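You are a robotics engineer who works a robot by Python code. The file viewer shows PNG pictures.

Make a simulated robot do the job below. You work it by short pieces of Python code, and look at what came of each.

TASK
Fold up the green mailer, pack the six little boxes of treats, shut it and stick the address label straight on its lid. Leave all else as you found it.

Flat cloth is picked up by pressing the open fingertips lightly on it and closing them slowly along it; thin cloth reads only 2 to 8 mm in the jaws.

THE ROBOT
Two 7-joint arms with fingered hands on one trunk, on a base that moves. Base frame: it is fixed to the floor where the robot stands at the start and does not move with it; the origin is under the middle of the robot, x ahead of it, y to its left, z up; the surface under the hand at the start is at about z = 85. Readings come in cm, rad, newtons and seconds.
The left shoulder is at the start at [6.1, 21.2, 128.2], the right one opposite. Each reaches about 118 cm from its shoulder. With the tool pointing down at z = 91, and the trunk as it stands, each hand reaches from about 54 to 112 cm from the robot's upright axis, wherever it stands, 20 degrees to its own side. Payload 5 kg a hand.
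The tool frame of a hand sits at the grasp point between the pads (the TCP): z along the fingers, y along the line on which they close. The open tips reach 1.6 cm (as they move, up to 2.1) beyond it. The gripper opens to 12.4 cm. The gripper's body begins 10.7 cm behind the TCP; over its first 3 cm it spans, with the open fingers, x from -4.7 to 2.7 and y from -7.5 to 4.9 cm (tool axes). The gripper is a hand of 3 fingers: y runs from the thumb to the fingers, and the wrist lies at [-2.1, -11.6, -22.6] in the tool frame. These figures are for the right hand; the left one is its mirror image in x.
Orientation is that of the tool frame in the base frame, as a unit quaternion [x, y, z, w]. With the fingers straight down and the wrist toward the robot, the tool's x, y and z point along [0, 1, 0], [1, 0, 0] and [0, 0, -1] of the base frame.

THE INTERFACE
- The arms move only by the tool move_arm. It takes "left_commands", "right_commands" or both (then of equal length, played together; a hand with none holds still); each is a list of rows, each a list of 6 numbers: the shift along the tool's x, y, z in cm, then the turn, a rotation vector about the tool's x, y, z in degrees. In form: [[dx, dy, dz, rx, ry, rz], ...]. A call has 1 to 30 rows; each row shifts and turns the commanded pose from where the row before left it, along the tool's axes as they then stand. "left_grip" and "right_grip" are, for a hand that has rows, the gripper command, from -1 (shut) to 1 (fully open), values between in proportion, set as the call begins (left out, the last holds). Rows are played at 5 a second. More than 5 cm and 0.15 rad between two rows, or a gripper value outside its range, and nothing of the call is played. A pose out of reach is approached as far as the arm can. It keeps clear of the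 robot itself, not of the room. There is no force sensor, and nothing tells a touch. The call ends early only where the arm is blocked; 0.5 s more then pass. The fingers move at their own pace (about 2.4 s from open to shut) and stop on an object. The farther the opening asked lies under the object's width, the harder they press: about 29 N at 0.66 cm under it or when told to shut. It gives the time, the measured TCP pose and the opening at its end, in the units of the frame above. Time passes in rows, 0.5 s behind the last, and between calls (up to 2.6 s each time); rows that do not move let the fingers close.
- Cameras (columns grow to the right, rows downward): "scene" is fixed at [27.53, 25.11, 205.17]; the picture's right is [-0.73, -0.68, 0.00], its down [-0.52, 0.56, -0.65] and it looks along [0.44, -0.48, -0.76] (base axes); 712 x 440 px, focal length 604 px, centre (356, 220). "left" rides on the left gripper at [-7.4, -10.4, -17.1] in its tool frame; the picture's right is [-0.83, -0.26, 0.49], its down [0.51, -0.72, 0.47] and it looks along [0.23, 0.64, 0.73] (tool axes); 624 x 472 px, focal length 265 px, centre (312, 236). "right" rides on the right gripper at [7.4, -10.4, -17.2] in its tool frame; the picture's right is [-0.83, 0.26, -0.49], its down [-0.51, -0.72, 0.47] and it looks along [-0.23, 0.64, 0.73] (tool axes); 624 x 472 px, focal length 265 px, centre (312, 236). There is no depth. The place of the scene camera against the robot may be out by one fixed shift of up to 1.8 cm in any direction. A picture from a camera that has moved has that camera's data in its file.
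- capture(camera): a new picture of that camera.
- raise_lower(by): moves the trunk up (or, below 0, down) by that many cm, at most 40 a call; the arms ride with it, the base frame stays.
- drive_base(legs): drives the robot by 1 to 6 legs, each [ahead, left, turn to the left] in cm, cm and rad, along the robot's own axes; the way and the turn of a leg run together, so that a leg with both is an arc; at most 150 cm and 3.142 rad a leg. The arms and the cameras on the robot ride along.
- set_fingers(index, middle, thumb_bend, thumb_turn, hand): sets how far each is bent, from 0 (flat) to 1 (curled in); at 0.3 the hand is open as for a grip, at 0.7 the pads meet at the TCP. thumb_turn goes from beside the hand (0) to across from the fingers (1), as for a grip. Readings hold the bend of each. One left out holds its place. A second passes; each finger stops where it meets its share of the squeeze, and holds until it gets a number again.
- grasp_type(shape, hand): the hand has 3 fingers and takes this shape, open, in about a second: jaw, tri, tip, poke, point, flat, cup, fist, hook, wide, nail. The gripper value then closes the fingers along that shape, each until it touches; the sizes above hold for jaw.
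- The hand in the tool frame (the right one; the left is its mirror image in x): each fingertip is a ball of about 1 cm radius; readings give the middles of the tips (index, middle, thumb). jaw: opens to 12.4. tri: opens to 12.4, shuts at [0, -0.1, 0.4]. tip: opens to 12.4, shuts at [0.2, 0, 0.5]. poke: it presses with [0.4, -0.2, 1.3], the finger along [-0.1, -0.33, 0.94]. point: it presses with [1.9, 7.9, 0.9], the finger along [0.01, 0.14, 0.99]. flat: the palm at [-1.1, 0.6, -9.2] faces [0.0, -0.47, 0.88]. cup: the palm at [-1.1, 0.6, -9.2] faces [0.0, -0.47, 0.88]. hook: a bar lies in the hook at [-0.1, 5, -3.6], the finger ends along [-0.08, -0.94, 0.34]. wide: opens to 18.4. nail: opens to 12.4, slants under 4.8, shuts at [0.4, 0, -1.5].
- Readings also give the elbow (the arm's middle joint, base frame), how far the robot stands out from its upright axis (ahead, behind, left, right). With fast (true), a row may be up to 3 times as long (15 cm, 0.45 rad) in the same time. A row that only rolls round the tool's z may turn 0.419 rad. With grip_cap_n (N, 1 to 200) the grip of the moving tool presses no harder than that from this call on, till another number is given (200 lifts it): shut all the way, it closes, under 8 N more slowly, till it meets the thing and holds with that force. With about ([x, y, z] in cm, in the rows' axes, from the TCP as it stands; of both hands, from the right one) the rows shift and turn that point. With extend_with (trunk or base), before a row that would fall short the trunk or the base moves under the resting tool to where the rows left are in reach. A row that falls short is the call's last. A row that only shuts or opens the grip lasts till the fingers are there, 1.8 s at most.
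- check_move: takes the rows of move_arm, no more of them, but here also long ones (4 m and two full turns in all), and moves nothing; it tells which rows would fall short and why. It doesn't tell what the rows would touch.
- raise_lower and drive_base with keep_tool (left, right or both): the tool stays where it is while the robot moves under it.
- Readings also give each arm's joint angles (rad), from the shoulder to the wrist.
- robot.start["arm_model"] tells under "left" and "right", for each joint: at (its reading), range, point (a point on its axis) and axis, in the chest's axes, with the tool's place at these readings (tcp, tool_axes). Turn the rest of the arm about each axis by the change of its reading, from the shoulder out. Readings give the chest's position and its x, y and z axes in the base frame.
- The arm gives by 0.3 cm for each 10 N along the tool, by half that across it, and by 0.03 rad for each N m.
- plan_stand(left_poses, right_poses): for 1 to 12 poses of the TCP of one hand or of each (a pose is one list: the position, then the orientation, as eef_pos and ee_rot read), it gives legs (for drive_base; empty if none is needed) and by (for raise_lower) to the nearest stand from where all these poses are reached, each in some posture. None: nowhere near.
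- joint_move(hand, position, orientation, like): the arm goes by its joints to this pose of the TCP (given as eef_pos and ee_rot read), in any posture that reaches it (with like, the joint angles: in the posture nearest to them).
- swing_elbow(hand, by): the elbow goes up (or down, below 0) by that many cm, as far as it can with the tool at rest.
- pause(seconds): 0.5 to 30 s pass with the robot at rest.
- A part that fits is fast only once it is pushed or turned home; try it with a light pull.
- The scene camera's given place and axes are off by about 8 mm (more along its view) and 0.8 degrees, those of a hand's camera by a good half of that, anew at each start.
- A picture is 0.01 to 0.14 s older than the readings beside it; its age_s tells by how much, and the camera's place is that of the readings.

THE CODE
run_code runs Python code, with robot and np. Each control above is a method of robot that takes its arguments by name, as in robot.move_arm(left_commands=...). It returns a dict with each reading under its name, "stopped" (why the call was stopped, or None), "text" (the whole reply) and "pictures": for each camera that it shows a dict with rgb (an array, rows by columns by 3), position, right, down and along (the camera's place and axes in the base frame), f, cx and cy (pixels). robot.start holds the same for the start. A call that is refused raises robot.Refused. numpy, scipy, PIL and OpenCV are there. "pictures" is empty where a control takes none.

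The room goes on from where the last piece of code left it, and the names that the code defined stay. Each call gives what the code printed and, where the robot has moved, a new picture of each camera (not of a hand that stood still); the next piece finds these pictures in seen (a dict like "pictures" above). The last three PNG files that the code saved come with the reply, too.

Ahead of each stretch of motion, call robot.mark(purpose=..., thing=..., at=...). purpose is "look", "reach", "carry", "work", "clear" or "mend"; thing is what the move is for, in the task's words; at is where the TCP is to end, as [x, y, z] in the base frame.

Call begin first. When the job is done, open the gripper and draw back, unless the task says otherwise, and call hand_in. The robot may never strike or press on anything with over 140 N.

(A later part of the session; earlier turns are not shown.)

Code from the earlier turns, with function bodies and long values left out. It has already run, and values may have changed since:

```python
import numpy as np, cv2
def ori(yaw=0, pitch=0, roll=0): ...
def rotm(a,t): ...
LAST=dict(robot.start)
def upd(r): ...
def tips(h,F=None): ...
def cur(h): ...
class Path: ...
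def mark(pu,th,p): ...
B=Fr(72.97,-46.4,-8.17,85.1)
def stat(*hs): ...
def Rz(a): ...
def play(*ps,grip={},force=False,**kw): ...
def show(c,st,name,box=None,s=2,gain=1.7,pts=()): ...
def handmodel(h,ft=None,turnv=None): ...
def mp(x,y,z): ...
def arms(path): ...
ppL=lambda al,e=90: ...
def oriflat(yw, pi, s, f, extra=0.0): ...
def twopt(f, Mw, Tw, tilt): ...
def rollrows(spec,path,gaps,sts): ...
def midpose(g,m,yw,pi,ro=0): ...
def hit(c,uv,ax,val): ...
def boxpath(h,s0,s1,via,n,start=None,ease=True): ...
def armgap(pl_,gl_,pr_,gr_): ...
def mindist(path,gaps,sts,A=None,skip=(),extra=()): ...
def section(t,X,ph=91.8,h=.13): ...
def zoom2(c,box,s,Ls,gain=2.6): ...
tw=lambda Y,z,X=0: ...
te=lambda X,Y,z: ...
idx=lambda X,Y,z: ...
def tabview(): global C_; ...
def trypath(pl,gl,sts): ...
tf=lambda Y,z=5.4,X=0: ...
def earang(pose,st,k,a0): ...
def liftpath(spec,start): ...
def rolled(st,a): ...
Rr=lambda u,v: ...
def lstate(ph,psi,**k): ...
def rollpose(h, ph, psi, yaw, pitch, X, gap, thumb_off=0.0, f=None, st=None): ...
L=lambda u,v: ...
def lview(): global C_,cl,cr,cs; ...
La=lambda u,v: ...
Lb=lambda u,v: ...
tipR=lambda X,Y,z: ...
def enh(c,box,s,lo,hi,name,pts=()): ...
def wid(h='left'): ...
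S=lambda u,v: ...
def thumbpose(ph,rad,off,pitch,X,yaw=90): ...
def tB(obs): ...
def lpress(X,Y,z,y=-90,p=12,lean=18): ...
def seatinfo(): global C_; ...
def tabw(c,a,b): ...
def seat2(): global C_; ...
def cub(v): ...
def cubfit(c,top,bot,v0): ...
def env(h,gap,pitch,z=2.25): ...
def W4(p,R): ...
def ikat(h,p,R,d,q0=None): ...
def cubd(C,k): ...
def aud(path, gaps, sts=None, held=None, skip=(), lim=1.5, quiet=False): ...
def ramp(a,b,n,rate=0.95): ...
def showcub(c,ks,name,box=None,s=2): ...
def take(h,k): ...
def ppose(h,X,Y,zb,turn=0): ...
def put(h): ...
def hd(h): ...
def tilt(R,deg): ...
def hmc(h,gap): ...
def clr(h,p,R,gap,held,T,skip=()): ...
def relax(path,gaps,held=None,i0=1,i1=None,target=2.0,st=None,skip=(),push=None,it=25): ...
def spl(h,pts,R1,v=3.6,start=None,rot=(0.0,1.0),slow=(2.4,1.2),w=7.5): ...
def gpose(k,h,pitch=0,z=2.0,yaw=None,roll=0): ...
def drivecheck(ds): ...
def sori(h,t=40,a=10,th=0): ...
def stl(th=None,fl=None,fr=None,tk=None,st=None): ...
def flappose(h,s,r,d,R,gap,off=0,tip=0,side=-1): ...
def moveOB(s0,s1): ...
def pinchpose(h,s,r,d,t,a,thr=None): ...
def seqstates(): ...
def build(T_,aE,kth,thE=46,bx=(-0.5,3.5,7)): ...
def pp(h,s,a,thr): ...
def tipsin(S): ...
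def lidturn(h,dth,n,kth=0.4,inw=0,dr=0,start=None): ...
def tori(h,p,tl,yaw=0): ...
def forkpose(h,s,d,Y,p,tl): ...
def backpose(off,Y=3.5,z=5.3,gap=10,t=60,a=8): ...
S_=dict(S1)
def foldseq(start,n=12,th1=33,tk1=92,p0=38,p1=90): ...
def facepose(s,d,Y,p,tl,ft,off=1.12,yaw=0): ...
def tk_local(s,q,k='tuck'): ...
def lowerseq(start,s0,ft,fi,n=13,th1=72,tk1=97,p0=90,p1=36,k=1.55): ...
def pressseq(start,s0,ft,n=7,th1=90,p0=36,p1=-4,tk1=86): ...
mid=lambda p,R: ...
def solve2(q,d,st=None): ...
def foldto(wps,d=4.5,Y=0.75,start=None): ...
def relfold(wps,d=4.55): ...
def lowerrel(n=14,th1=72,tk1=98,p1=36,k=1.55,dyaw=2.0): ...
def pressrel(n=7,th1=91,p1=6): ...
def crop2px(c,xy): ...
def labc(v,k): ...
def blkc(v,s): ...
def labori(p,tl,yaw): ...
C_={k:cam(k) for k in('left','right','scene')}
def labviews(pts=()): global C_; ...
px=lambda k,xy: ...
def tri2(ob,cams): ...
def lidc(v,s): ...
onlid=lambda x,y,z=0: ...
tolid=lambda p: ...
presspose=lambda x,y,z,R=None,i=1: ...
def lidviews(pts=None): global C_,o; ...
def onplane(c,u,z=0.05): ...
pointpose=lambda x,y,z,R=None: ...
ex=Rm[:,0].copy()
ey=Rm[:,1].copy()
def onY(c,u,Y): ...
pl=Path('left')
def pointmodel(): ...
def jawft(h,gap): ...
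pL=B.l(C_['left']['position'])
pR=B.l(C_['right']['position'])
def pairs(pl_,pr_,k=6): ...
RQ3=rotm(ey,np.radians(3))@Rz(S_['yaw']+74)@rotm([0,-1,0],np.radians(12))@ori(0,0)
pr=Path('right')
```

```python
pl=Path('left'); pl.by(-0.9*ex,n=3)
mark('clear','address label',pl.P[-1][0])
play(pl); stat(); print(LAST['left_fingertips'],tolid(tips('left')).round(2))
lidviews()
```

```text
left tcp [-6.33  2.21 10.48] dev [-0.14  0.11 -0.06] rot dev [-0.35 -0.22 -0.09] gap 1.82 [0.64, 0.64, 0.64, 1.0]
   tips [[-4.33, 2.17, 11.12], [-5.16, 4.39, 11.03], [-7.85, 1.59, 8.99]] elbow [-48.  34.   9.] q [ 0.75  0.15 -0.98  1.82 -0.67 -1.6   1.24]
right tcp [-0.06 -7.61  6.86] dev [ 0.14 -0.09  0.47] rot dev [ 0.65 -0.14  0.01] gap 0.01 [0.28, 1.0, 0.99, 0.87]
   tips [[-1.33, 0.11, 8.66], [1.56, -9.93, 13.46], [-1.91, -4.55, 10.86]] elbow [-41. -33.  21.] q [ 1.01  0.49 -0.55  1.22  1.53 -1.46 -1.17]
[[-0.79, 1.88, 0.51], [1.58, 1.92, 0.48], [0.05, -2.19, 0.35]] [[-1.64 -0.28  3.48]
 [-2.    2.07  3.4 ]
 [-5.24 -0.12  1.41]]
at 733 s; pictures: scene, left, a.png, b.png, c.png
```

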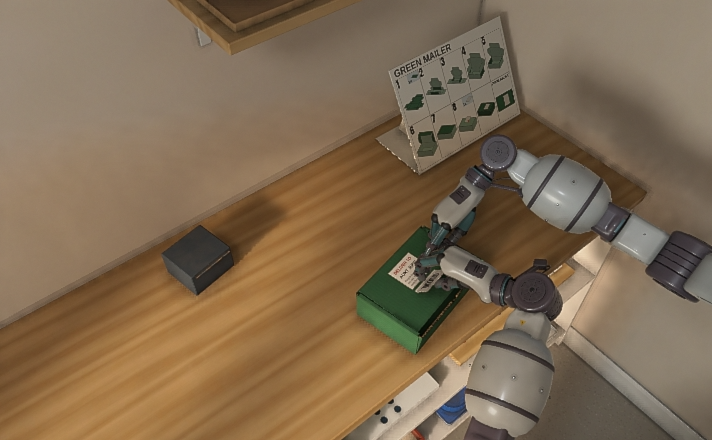

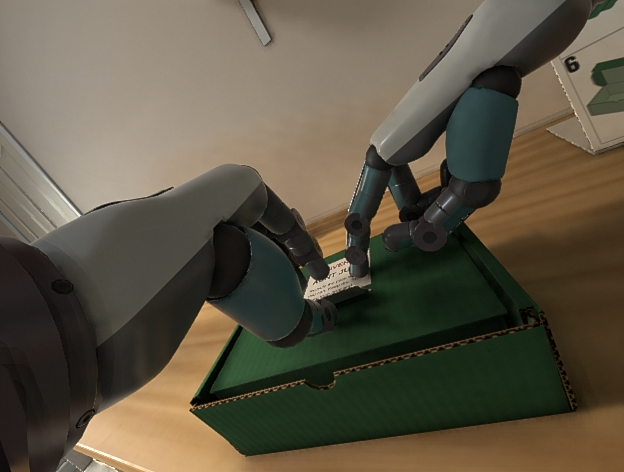

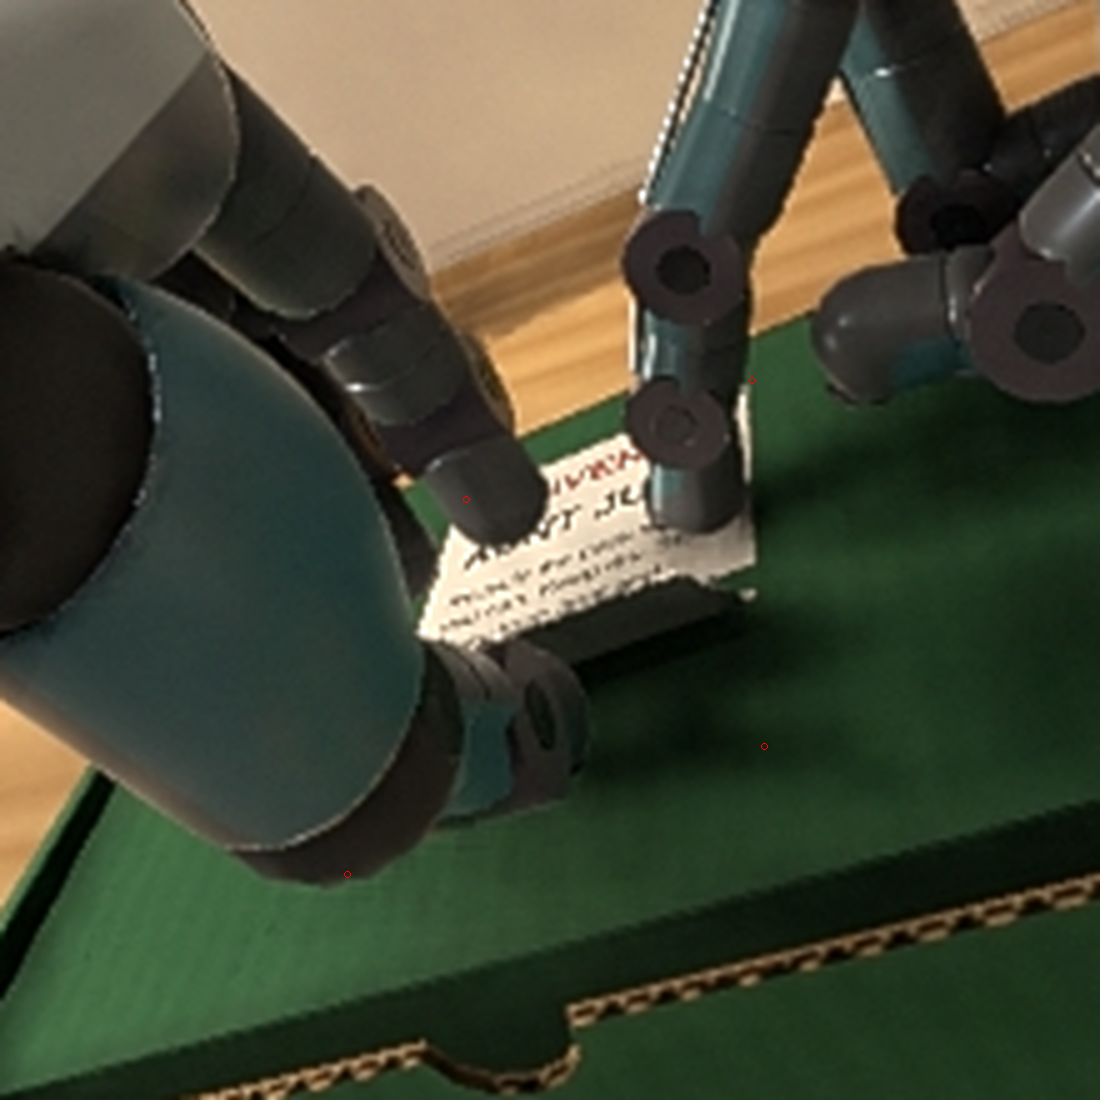

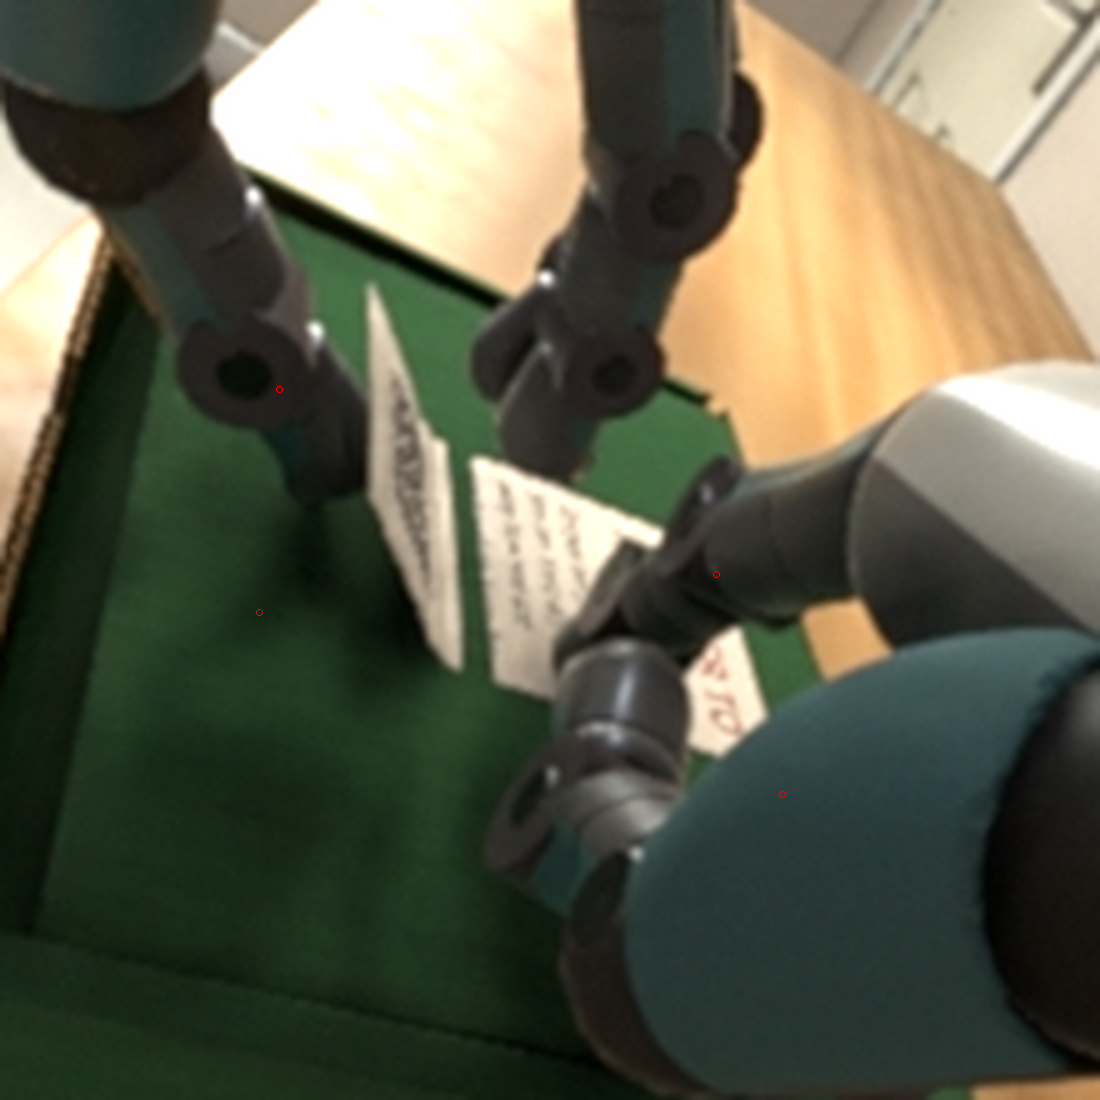

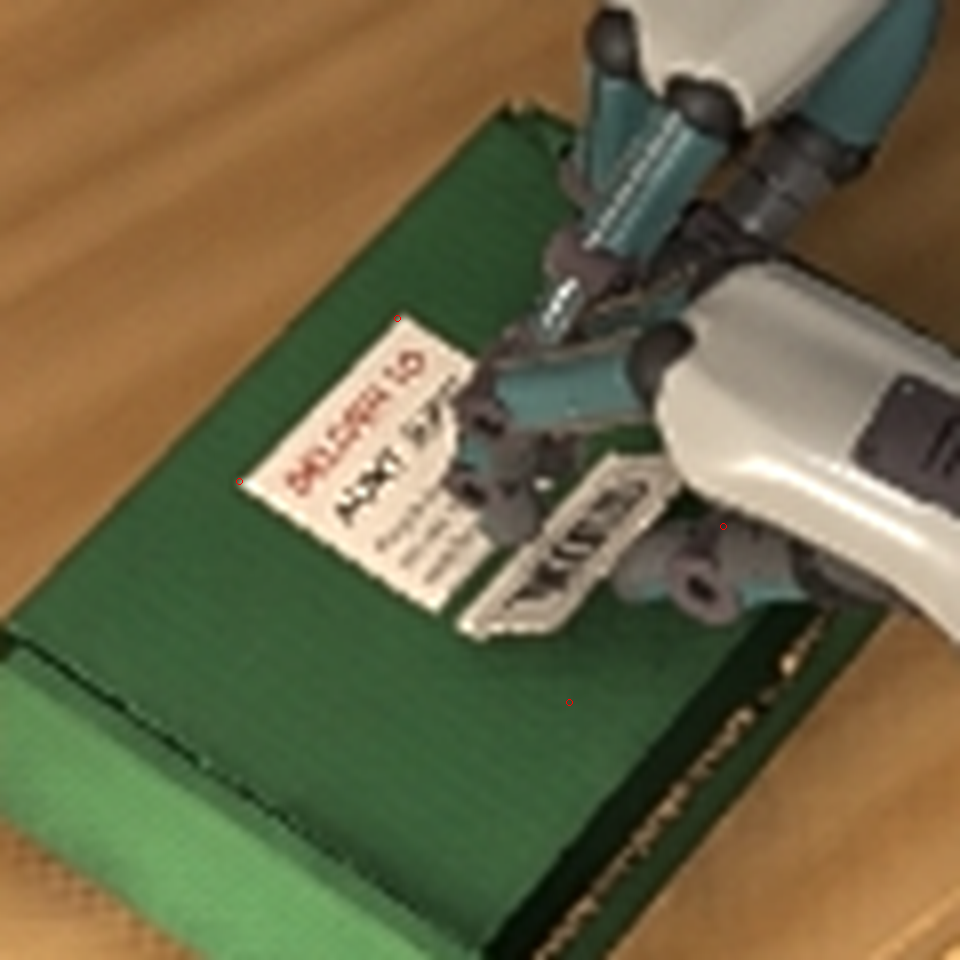

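```python
pl=Path('left'); pl.by(-0.7*ex+[0,0,0.05],n=1).by(-0.9*ex+[0,0,0.15],n=1).by(-1.0*ex+[0,0,0.6],n=1)
aud(pl,['now'],lim=0.6)
play(pl); stat(); print(LAST['left_fingertips'],tolid(tips('left')).round(2))
lidviews()
```

```text
0    lid/thumbT 0.3
  1    lid/thumbT 0.4
  2    lid/thumbT 0.5
left n 3 margin 0.36 min|q6| 1.60 q [ 0.7  0.1 -1.   1.9 -0.7 -1.7  1.2] el [-49.  34.   9.] step 1.2 0.0
left tcp [-8.91  1.6  11.24] dev [-0.17  0.04 -0.1 ] rot dev [-0.35 -0.22 -0.09] gap 1.82 [0.64, 0.64, 0.64, 1.0]
   tips [[-6.91, 1.56, 11.88], [-7.74, 3.78, 11.79], [-10.43, 0.98, 9.75]] elbow [-49.  34.   9.] q [ 0.74  0.14 -1.    1.87 -0.68 -1.65  1.22]
right tcp [-0.17 -7.43  6.84] dev [0.04 0.09 0.45] rot dev [ 0.65 -0.26 -0.  ] gap 11.91 [0.29, 1.0, 0.99, 0.87]
   tips [[-1.37, 0.26, 8.57], [1.44, -9.76, 13.44], [-2.03, -4.37, 10.83]] elbow [-41. -33.  21.] q [ 1.01  0.49 -0.55  1.22  1.53 -1.46 -1.17]
[[-0.79, 1.88, 0.51], [1.58, 1.92, 0.48], [0.05, -2.19, 0.35]] [[-4.28 -0.35  4.28]
 [-4.64  2.    4.2 ]
 [-7.88 -0.19  2.21]]
at 735 s; pictures: scene, right, left, a.png, b.png, c.png
```

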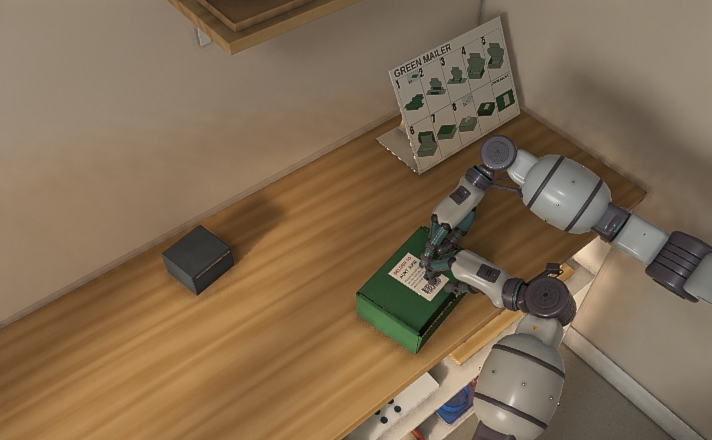

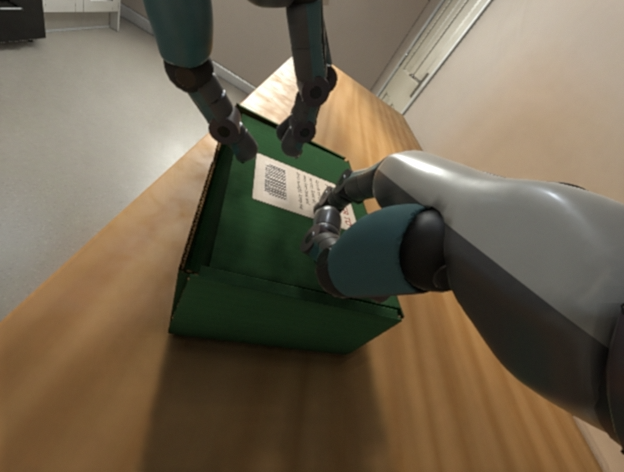

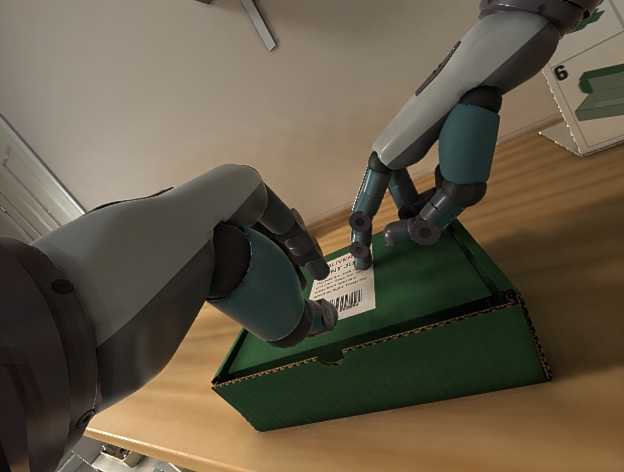

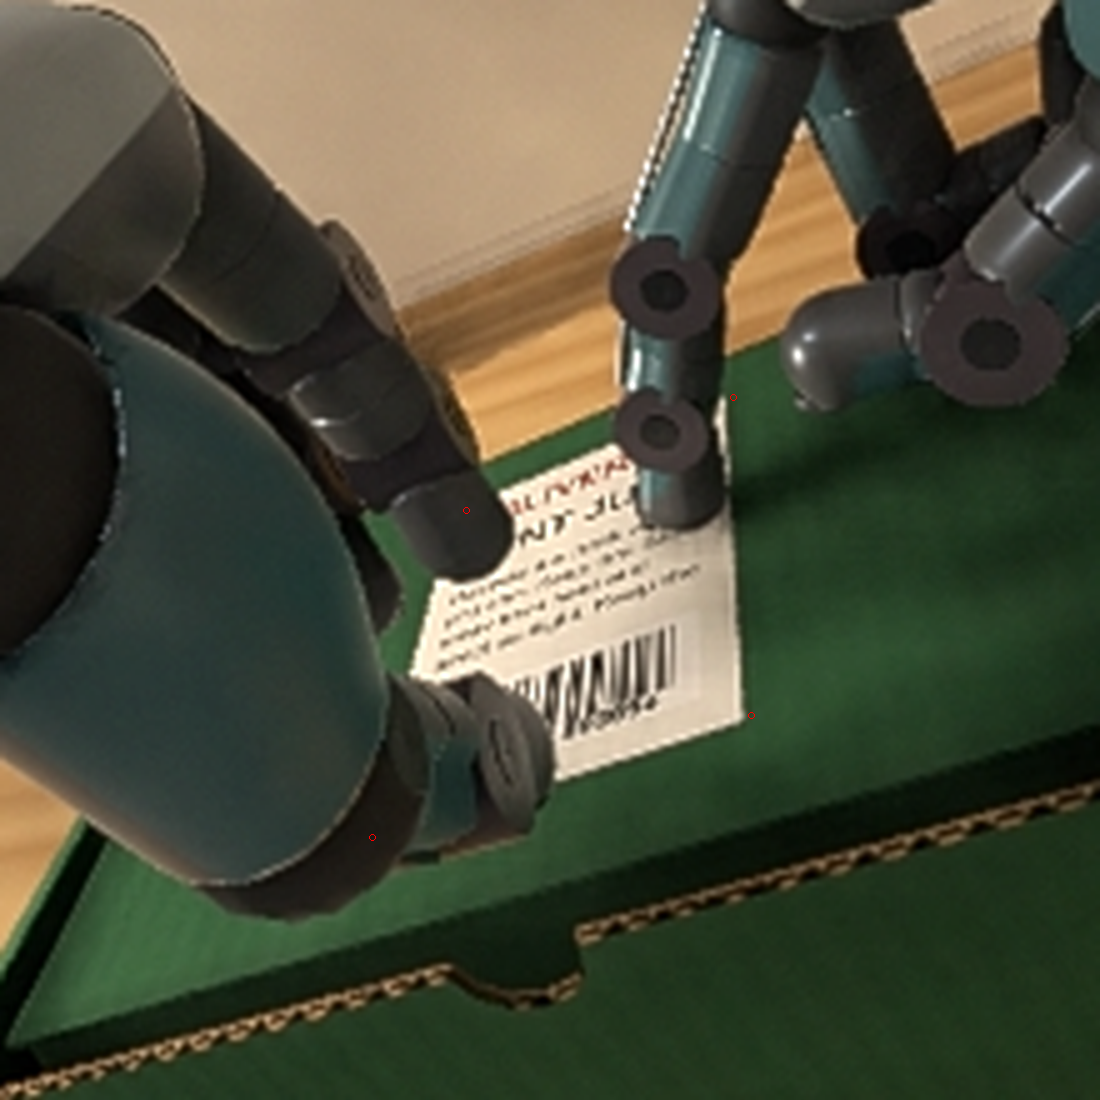

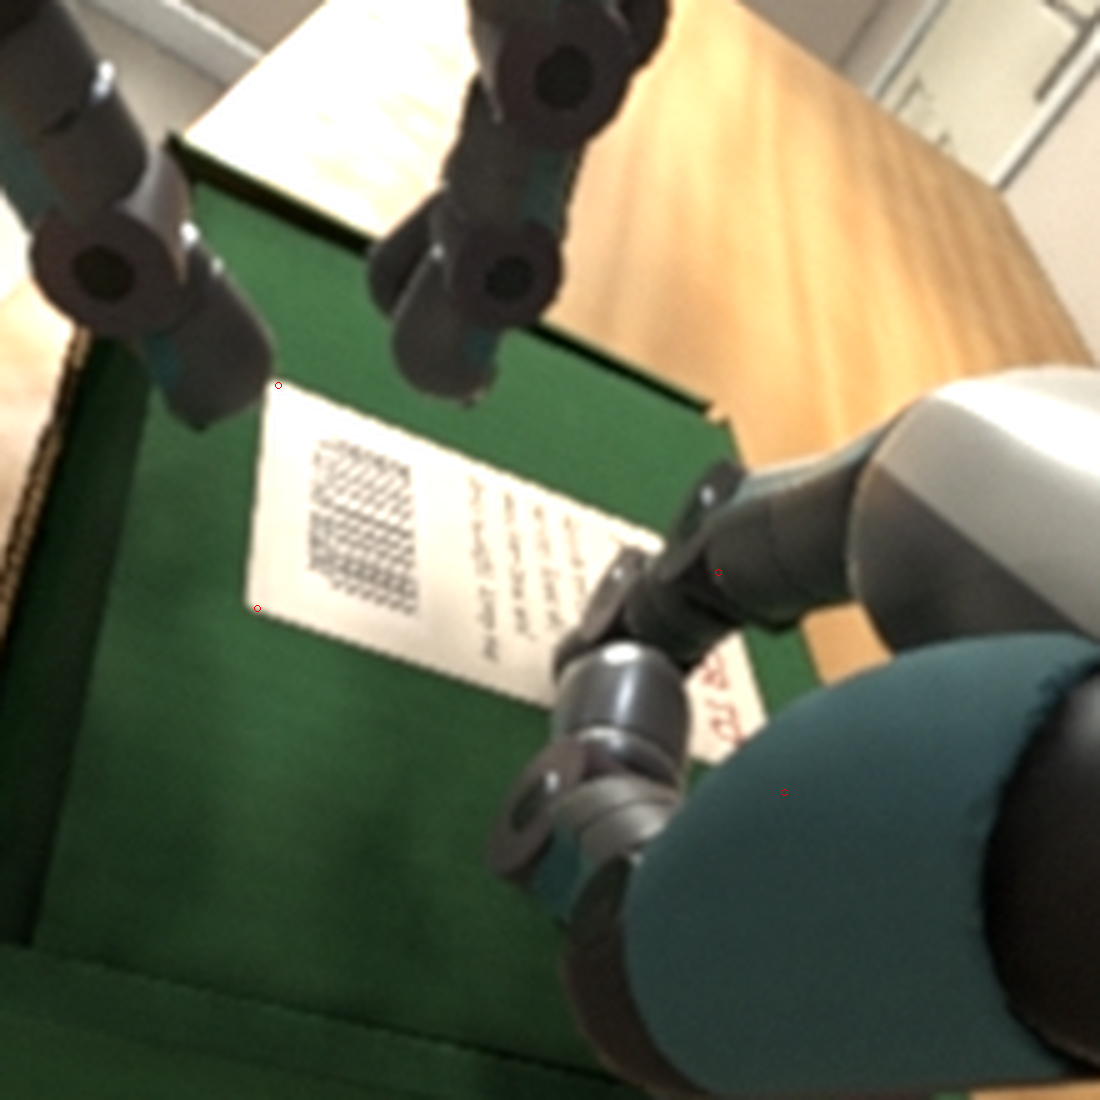

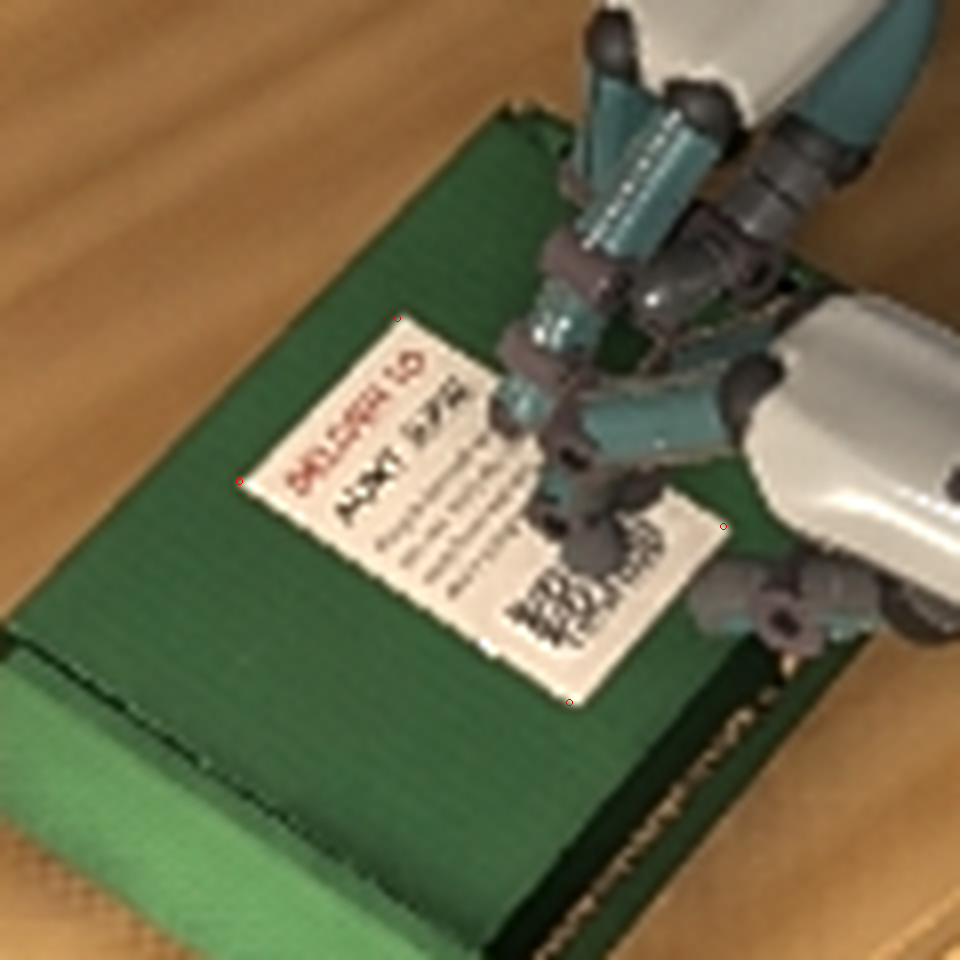

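```python
pc,Rc=cur('left')
Rrest=labori(30,0,S_['yaw']-5)
pl=spl('left',[pc-0.8*ex+[0,0.6,2.6],pc+[-1.5,9,8.5],np.array([-8,25,23])],Rrest,slow=(2.4,1.4))
gl=ramp(1.9,12.4,len(pl.P)); aud(pl,gl,lim=1.5)
RQ4=Rz(S_['yaw']+68)@rotm([0,-1,0],np.radians(11))@ori(0,0)
pr=Path('right'); pr.to(*pointpose(0.7,-2.75,1.6,RQ3),n=1).to(*pointpose(-0.8,-2.6,2.5,RQ4),n=1).to(*pointpose(-2.8,-2.2,2.6,RQ4),n=1)
spots=[(-4.0,-1.9),(-4.0,1.9),(0,1.9),(3.8,1.9),(3.8,-1.9)]; ends=[]
for i,(x,y) in enumerate(spots):
    pr.to(*pointpose(x,y,2.0,RQ4),n=1).to(*pointpose(x,y,1.2,RQ4),n=1).to(*pointpose(x,y,0.45,RQ4),n=1).wait(2); ends.append(len(pr.P))
    if i<len(spots)-1:
        x2,y2=spots[i+1]; pr.to(*pointpose(x,y,1.8,RQ4),n=1).to(*pointpose((x+x2)/2,(y+y2)/2,2.5,RQ4),n=1)
out=aud(pr,['now'],lim=1.0,skip=('lid',))
A=arms(pr); print('q6',min(a[2][5] for a in A).round(2),'q7',min(a[2][6] for a in A).round(2))
print(np.round([g[0] for g in armgap(pl,gl,pr,['now'])][:14],1),ends)
```

```text
0    lid/thumbT 1.2 tuck/thumbT 1.2
left n 9 margin 0.26 min|q6| 1.44 q [ 0.7  0.6 -0.6  2.3 -0.1 -1.4  0.9] el [-52.  57.  16.] step 3.5 2.2
right n 36 margin 0.53 min|q6| 1.32 q [ 1.   0.5 -0.6  1.3  1.5 -1.4 -1.1] el [-41. -33.  21.] step 2.5 6.6
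q6 -1.47 q7 -1.16
[ 4.   5.   5.8  8.4 11.5 15.  18.4 21.5 23.8 24.8 22.8 21.1 21.4 21.7] [9, 16, 23, 30, 37]
at 735 s; pictures: none, as the robot has not moved
```

```python
Pa=Path('right'); Pa.P=pr.P[:ends[1]]
mark('work','address label',Pa.P[-1][0])
play(pl,Pa,grip={'left':1}); stat(); print(tolid(tips('right')[0]).round(2))
lidviews()
```

```text
left tcp [-8.05 25.14 22.94] dev [-0.05  0.14 -0.06] rot dev [-0.26 -0.13  0.16] gap 11.73 [0.31, 0.3, 0.34, 0.98]
   tips [[-1.79, 25.1, 25.93], [-1.83, 27.56, 26.11], [-14.09, 24.33, 19.18]] elbow [-52.  57.  16.] q [ 0.73  0.64 -0.63  2.25 -0.07 -1.44  0.93]
right tcp [-6.37 -4.22  6.76] dev [ 0.13 -0.18  0.27] rot dev [ 0.62 -0.31 -0.2 ] gap 0.02 [0.27, 1.0, 0.99, 0.87]
   tips [[-6.88, 3.71, 8.45], [-5.34, -6.63, 13.45], [-8.08, -0.93, 10.63]] elbow [-47. -36.  17.] q [ 0.84  0.56 -0.52  1.56  1.44 -1.32 -0.95]
[-3.87  1.76  0.84]
at 740 s; pictures: scene, right, left, a.png, b.png, c.png
```

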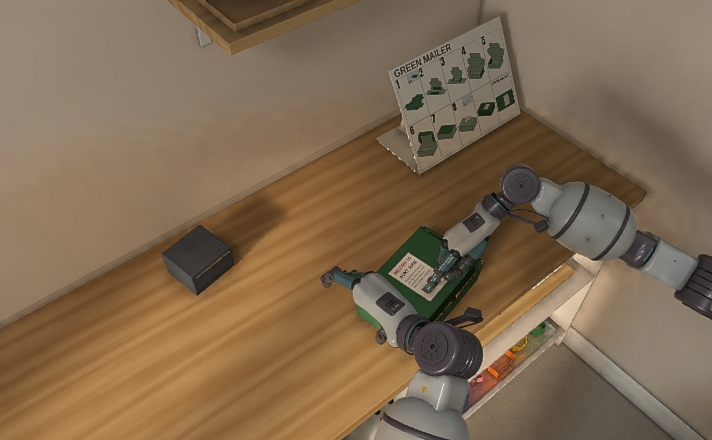

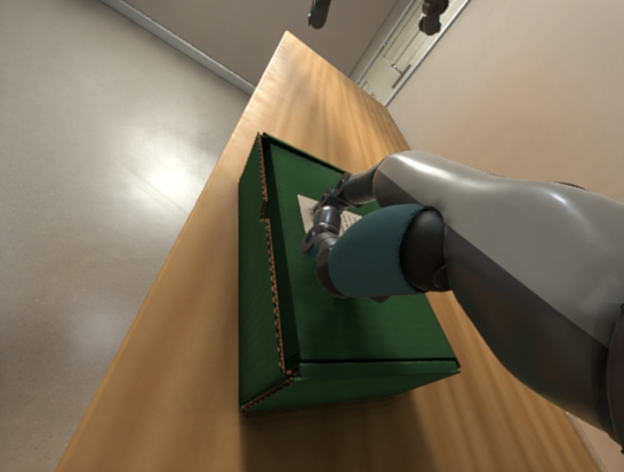

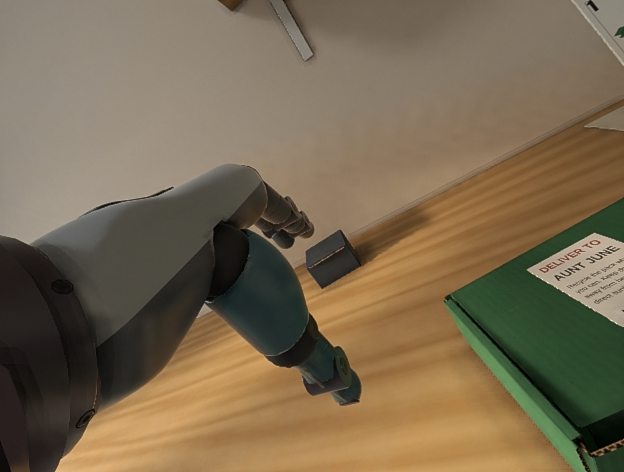

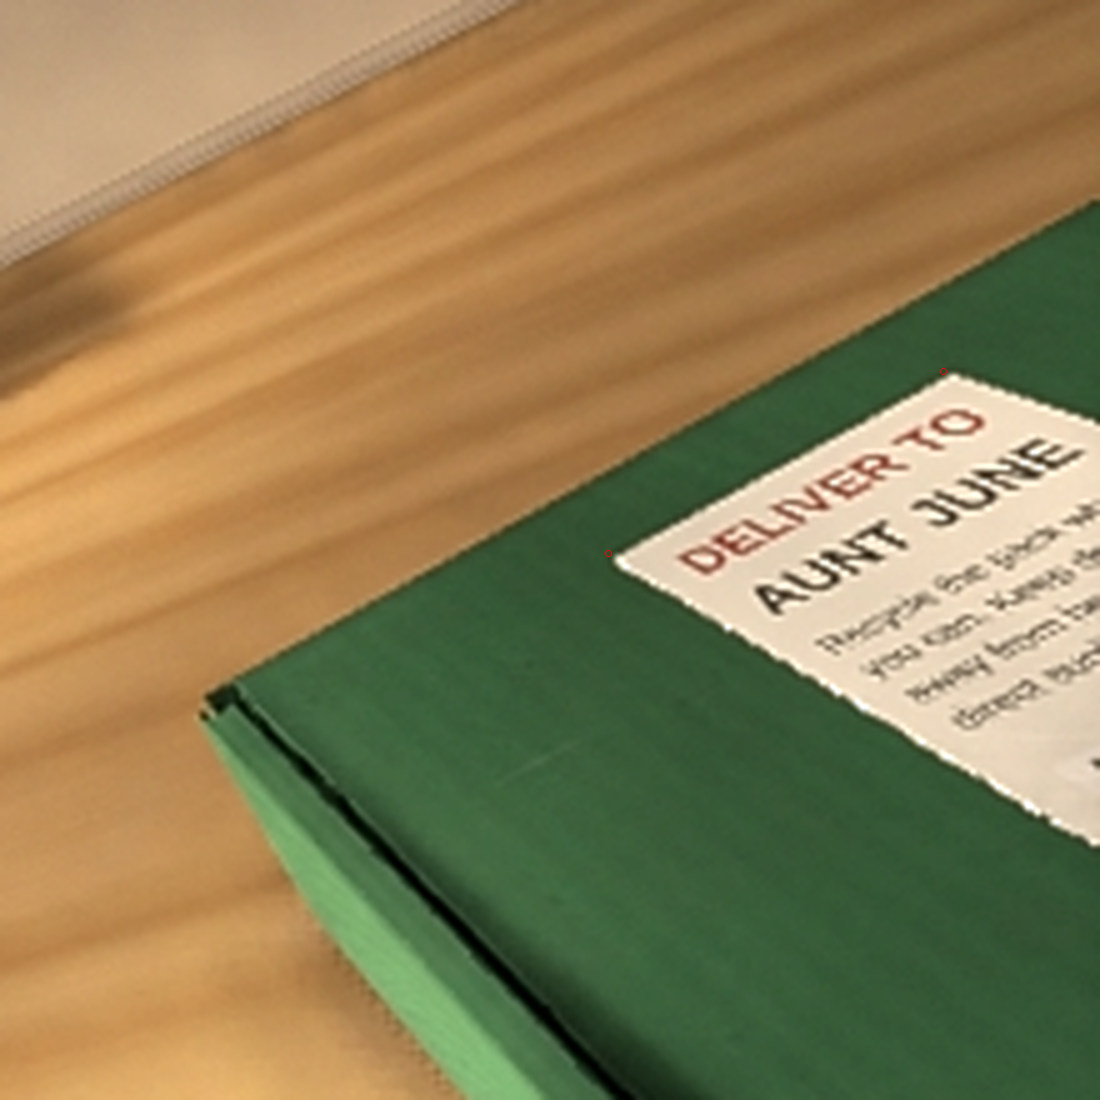

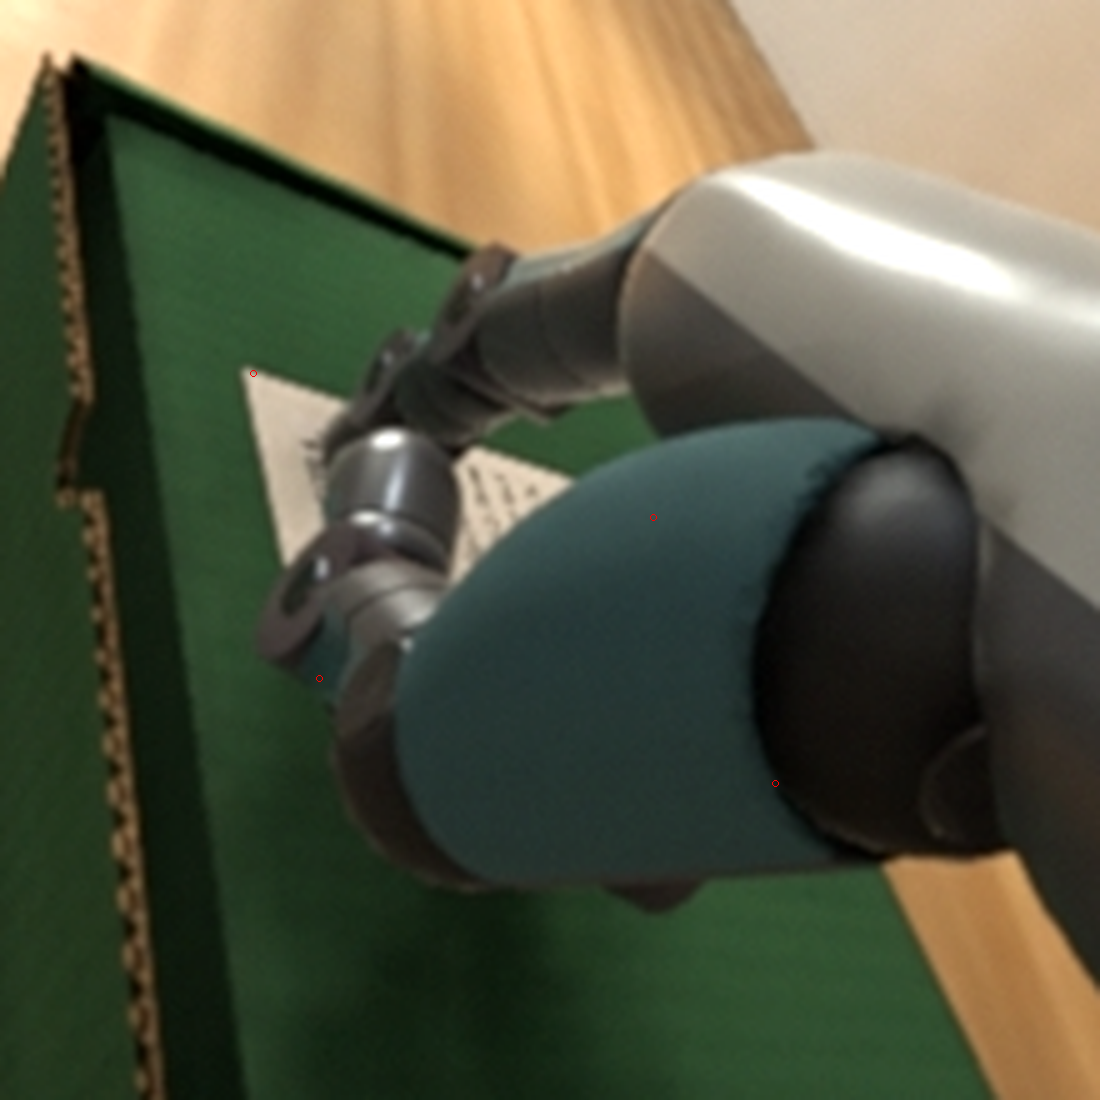

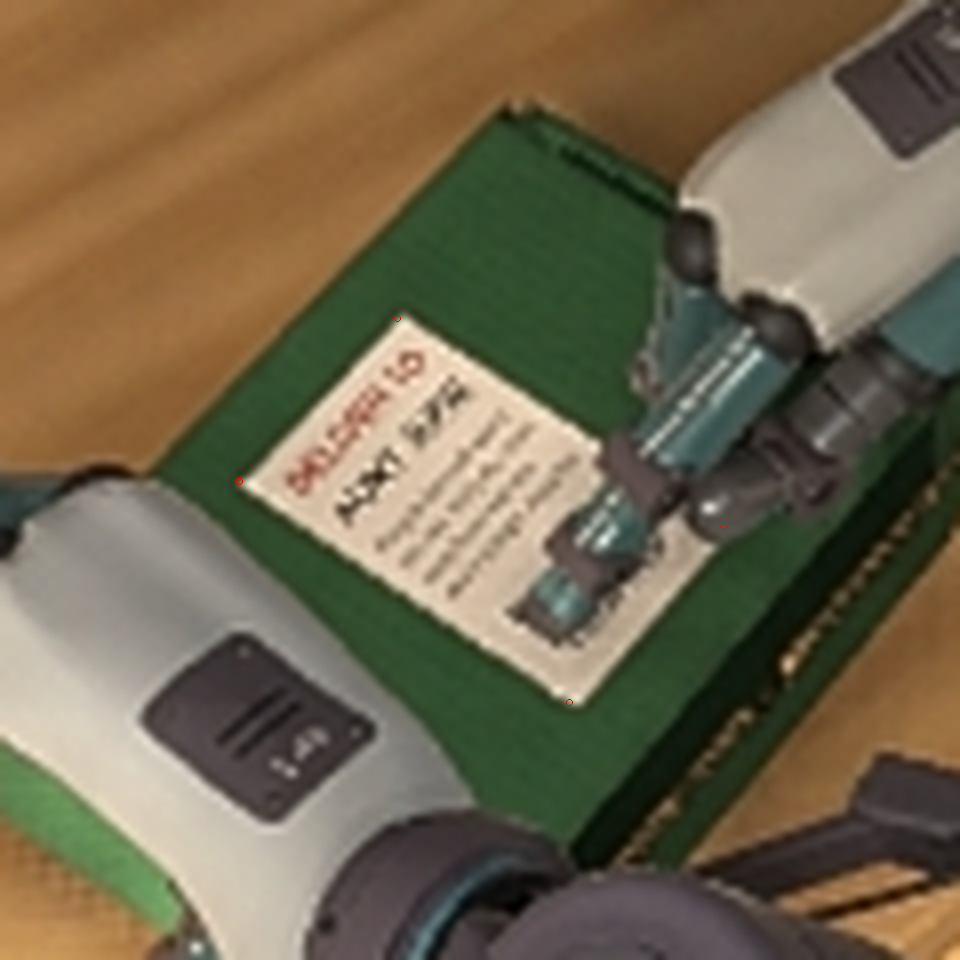

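```python
Pb=Path('right'); Pb.P+=pr.P[ends[1]:]
play(Pb); stat('right'); print(tolid(tips('right')[0]).round(2))
pc,Rc=cur('right')
Rend=Rz(S_['yaw']+48)@rotm([0,-1,0],np.radians(4))@ori(0,0)
Pe=spl('right',[pc+[0,-0.3,3],pc+[-1.0,-4,10],mp(1,-19,24)],Rend,rot=(0.15,1),slow=(1.6,1.4))
aud(Pe,['now'],lim=2.5)
print(np.round(min(g[0] for g in armgap(Path('left').wait(1),[12.4],Pe,['now'])),1))
mark('clear','mailer',Pe.P[-1][0])
play(Pe)
upd(robot.grasp_type(shape='jaw',hand='right')); stat()
lidviews()
```

```text
right tcp [ 2.06 -6.23  6.96] dev [ 0.14 -0.07  0.35] rot dev [ 0.73 -0.19 -0.19] gap 0.02 [0.28, 1.0, 0.99, 0.87]
   tips [[1.54, 1.69, 8.66], [3.09, -8.65, 13.64], [0.35, -2.95, 10.84]] elbow [-41. -33.  20.] q [ 1.    0.48 -0.54  1.26  1.47 -1.36 -1.1 ]
[ 3.96 -1.95  0.93]
  0    lid/indexT -0.6 spineR/middle2 2.3 innerR/middle2 2.3 flapR/middle2 2.4
  1    lid/indexT 1.4
right n 7 margin 0.56 min|q6| 1.36 q [ 1.1  0.7 -0.5  1.5  1.3 -1.5 -0.6] el [-42. -41.  28.] step 3.6 5.2
24.8
left tcp [-8.01 25.17 22.96] dev [-0.01  0.17 -0.04] rot dev [-0.37 -0.05  0.22] gap 11.73 [0.31, 0.3, 0.34, 0.98]
   tips [[-1.74, 25.14, 25.94], [-1.78, 27.6, 26.11], [-14.04, 24.34, 19.21]] elbow [-52.  57.  16.] q [ 0.73  0.64 -0.62  2.25 -0.07 -1.44  0.93]
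right tcp [  1.64 -15.77  23.93] dev [ 0.01 -0.06 -0.07] rot dev [ 0.11 -0.08 -0.11] gap 11.71 [0.3, 0.33, 0.33, 0.97]
   tips [[4.36, -9.3, 24.02], [6.33, -10.74, 23.89], [-1.7, -21.05, 22.92]] elbow [-42. -41.  27.] q [ 1.11  0.66 -0.49  1.51  1.34 -1.45 -0.58]
at 753 s; pictures: scene, right, a.png, b.png, c.png
```

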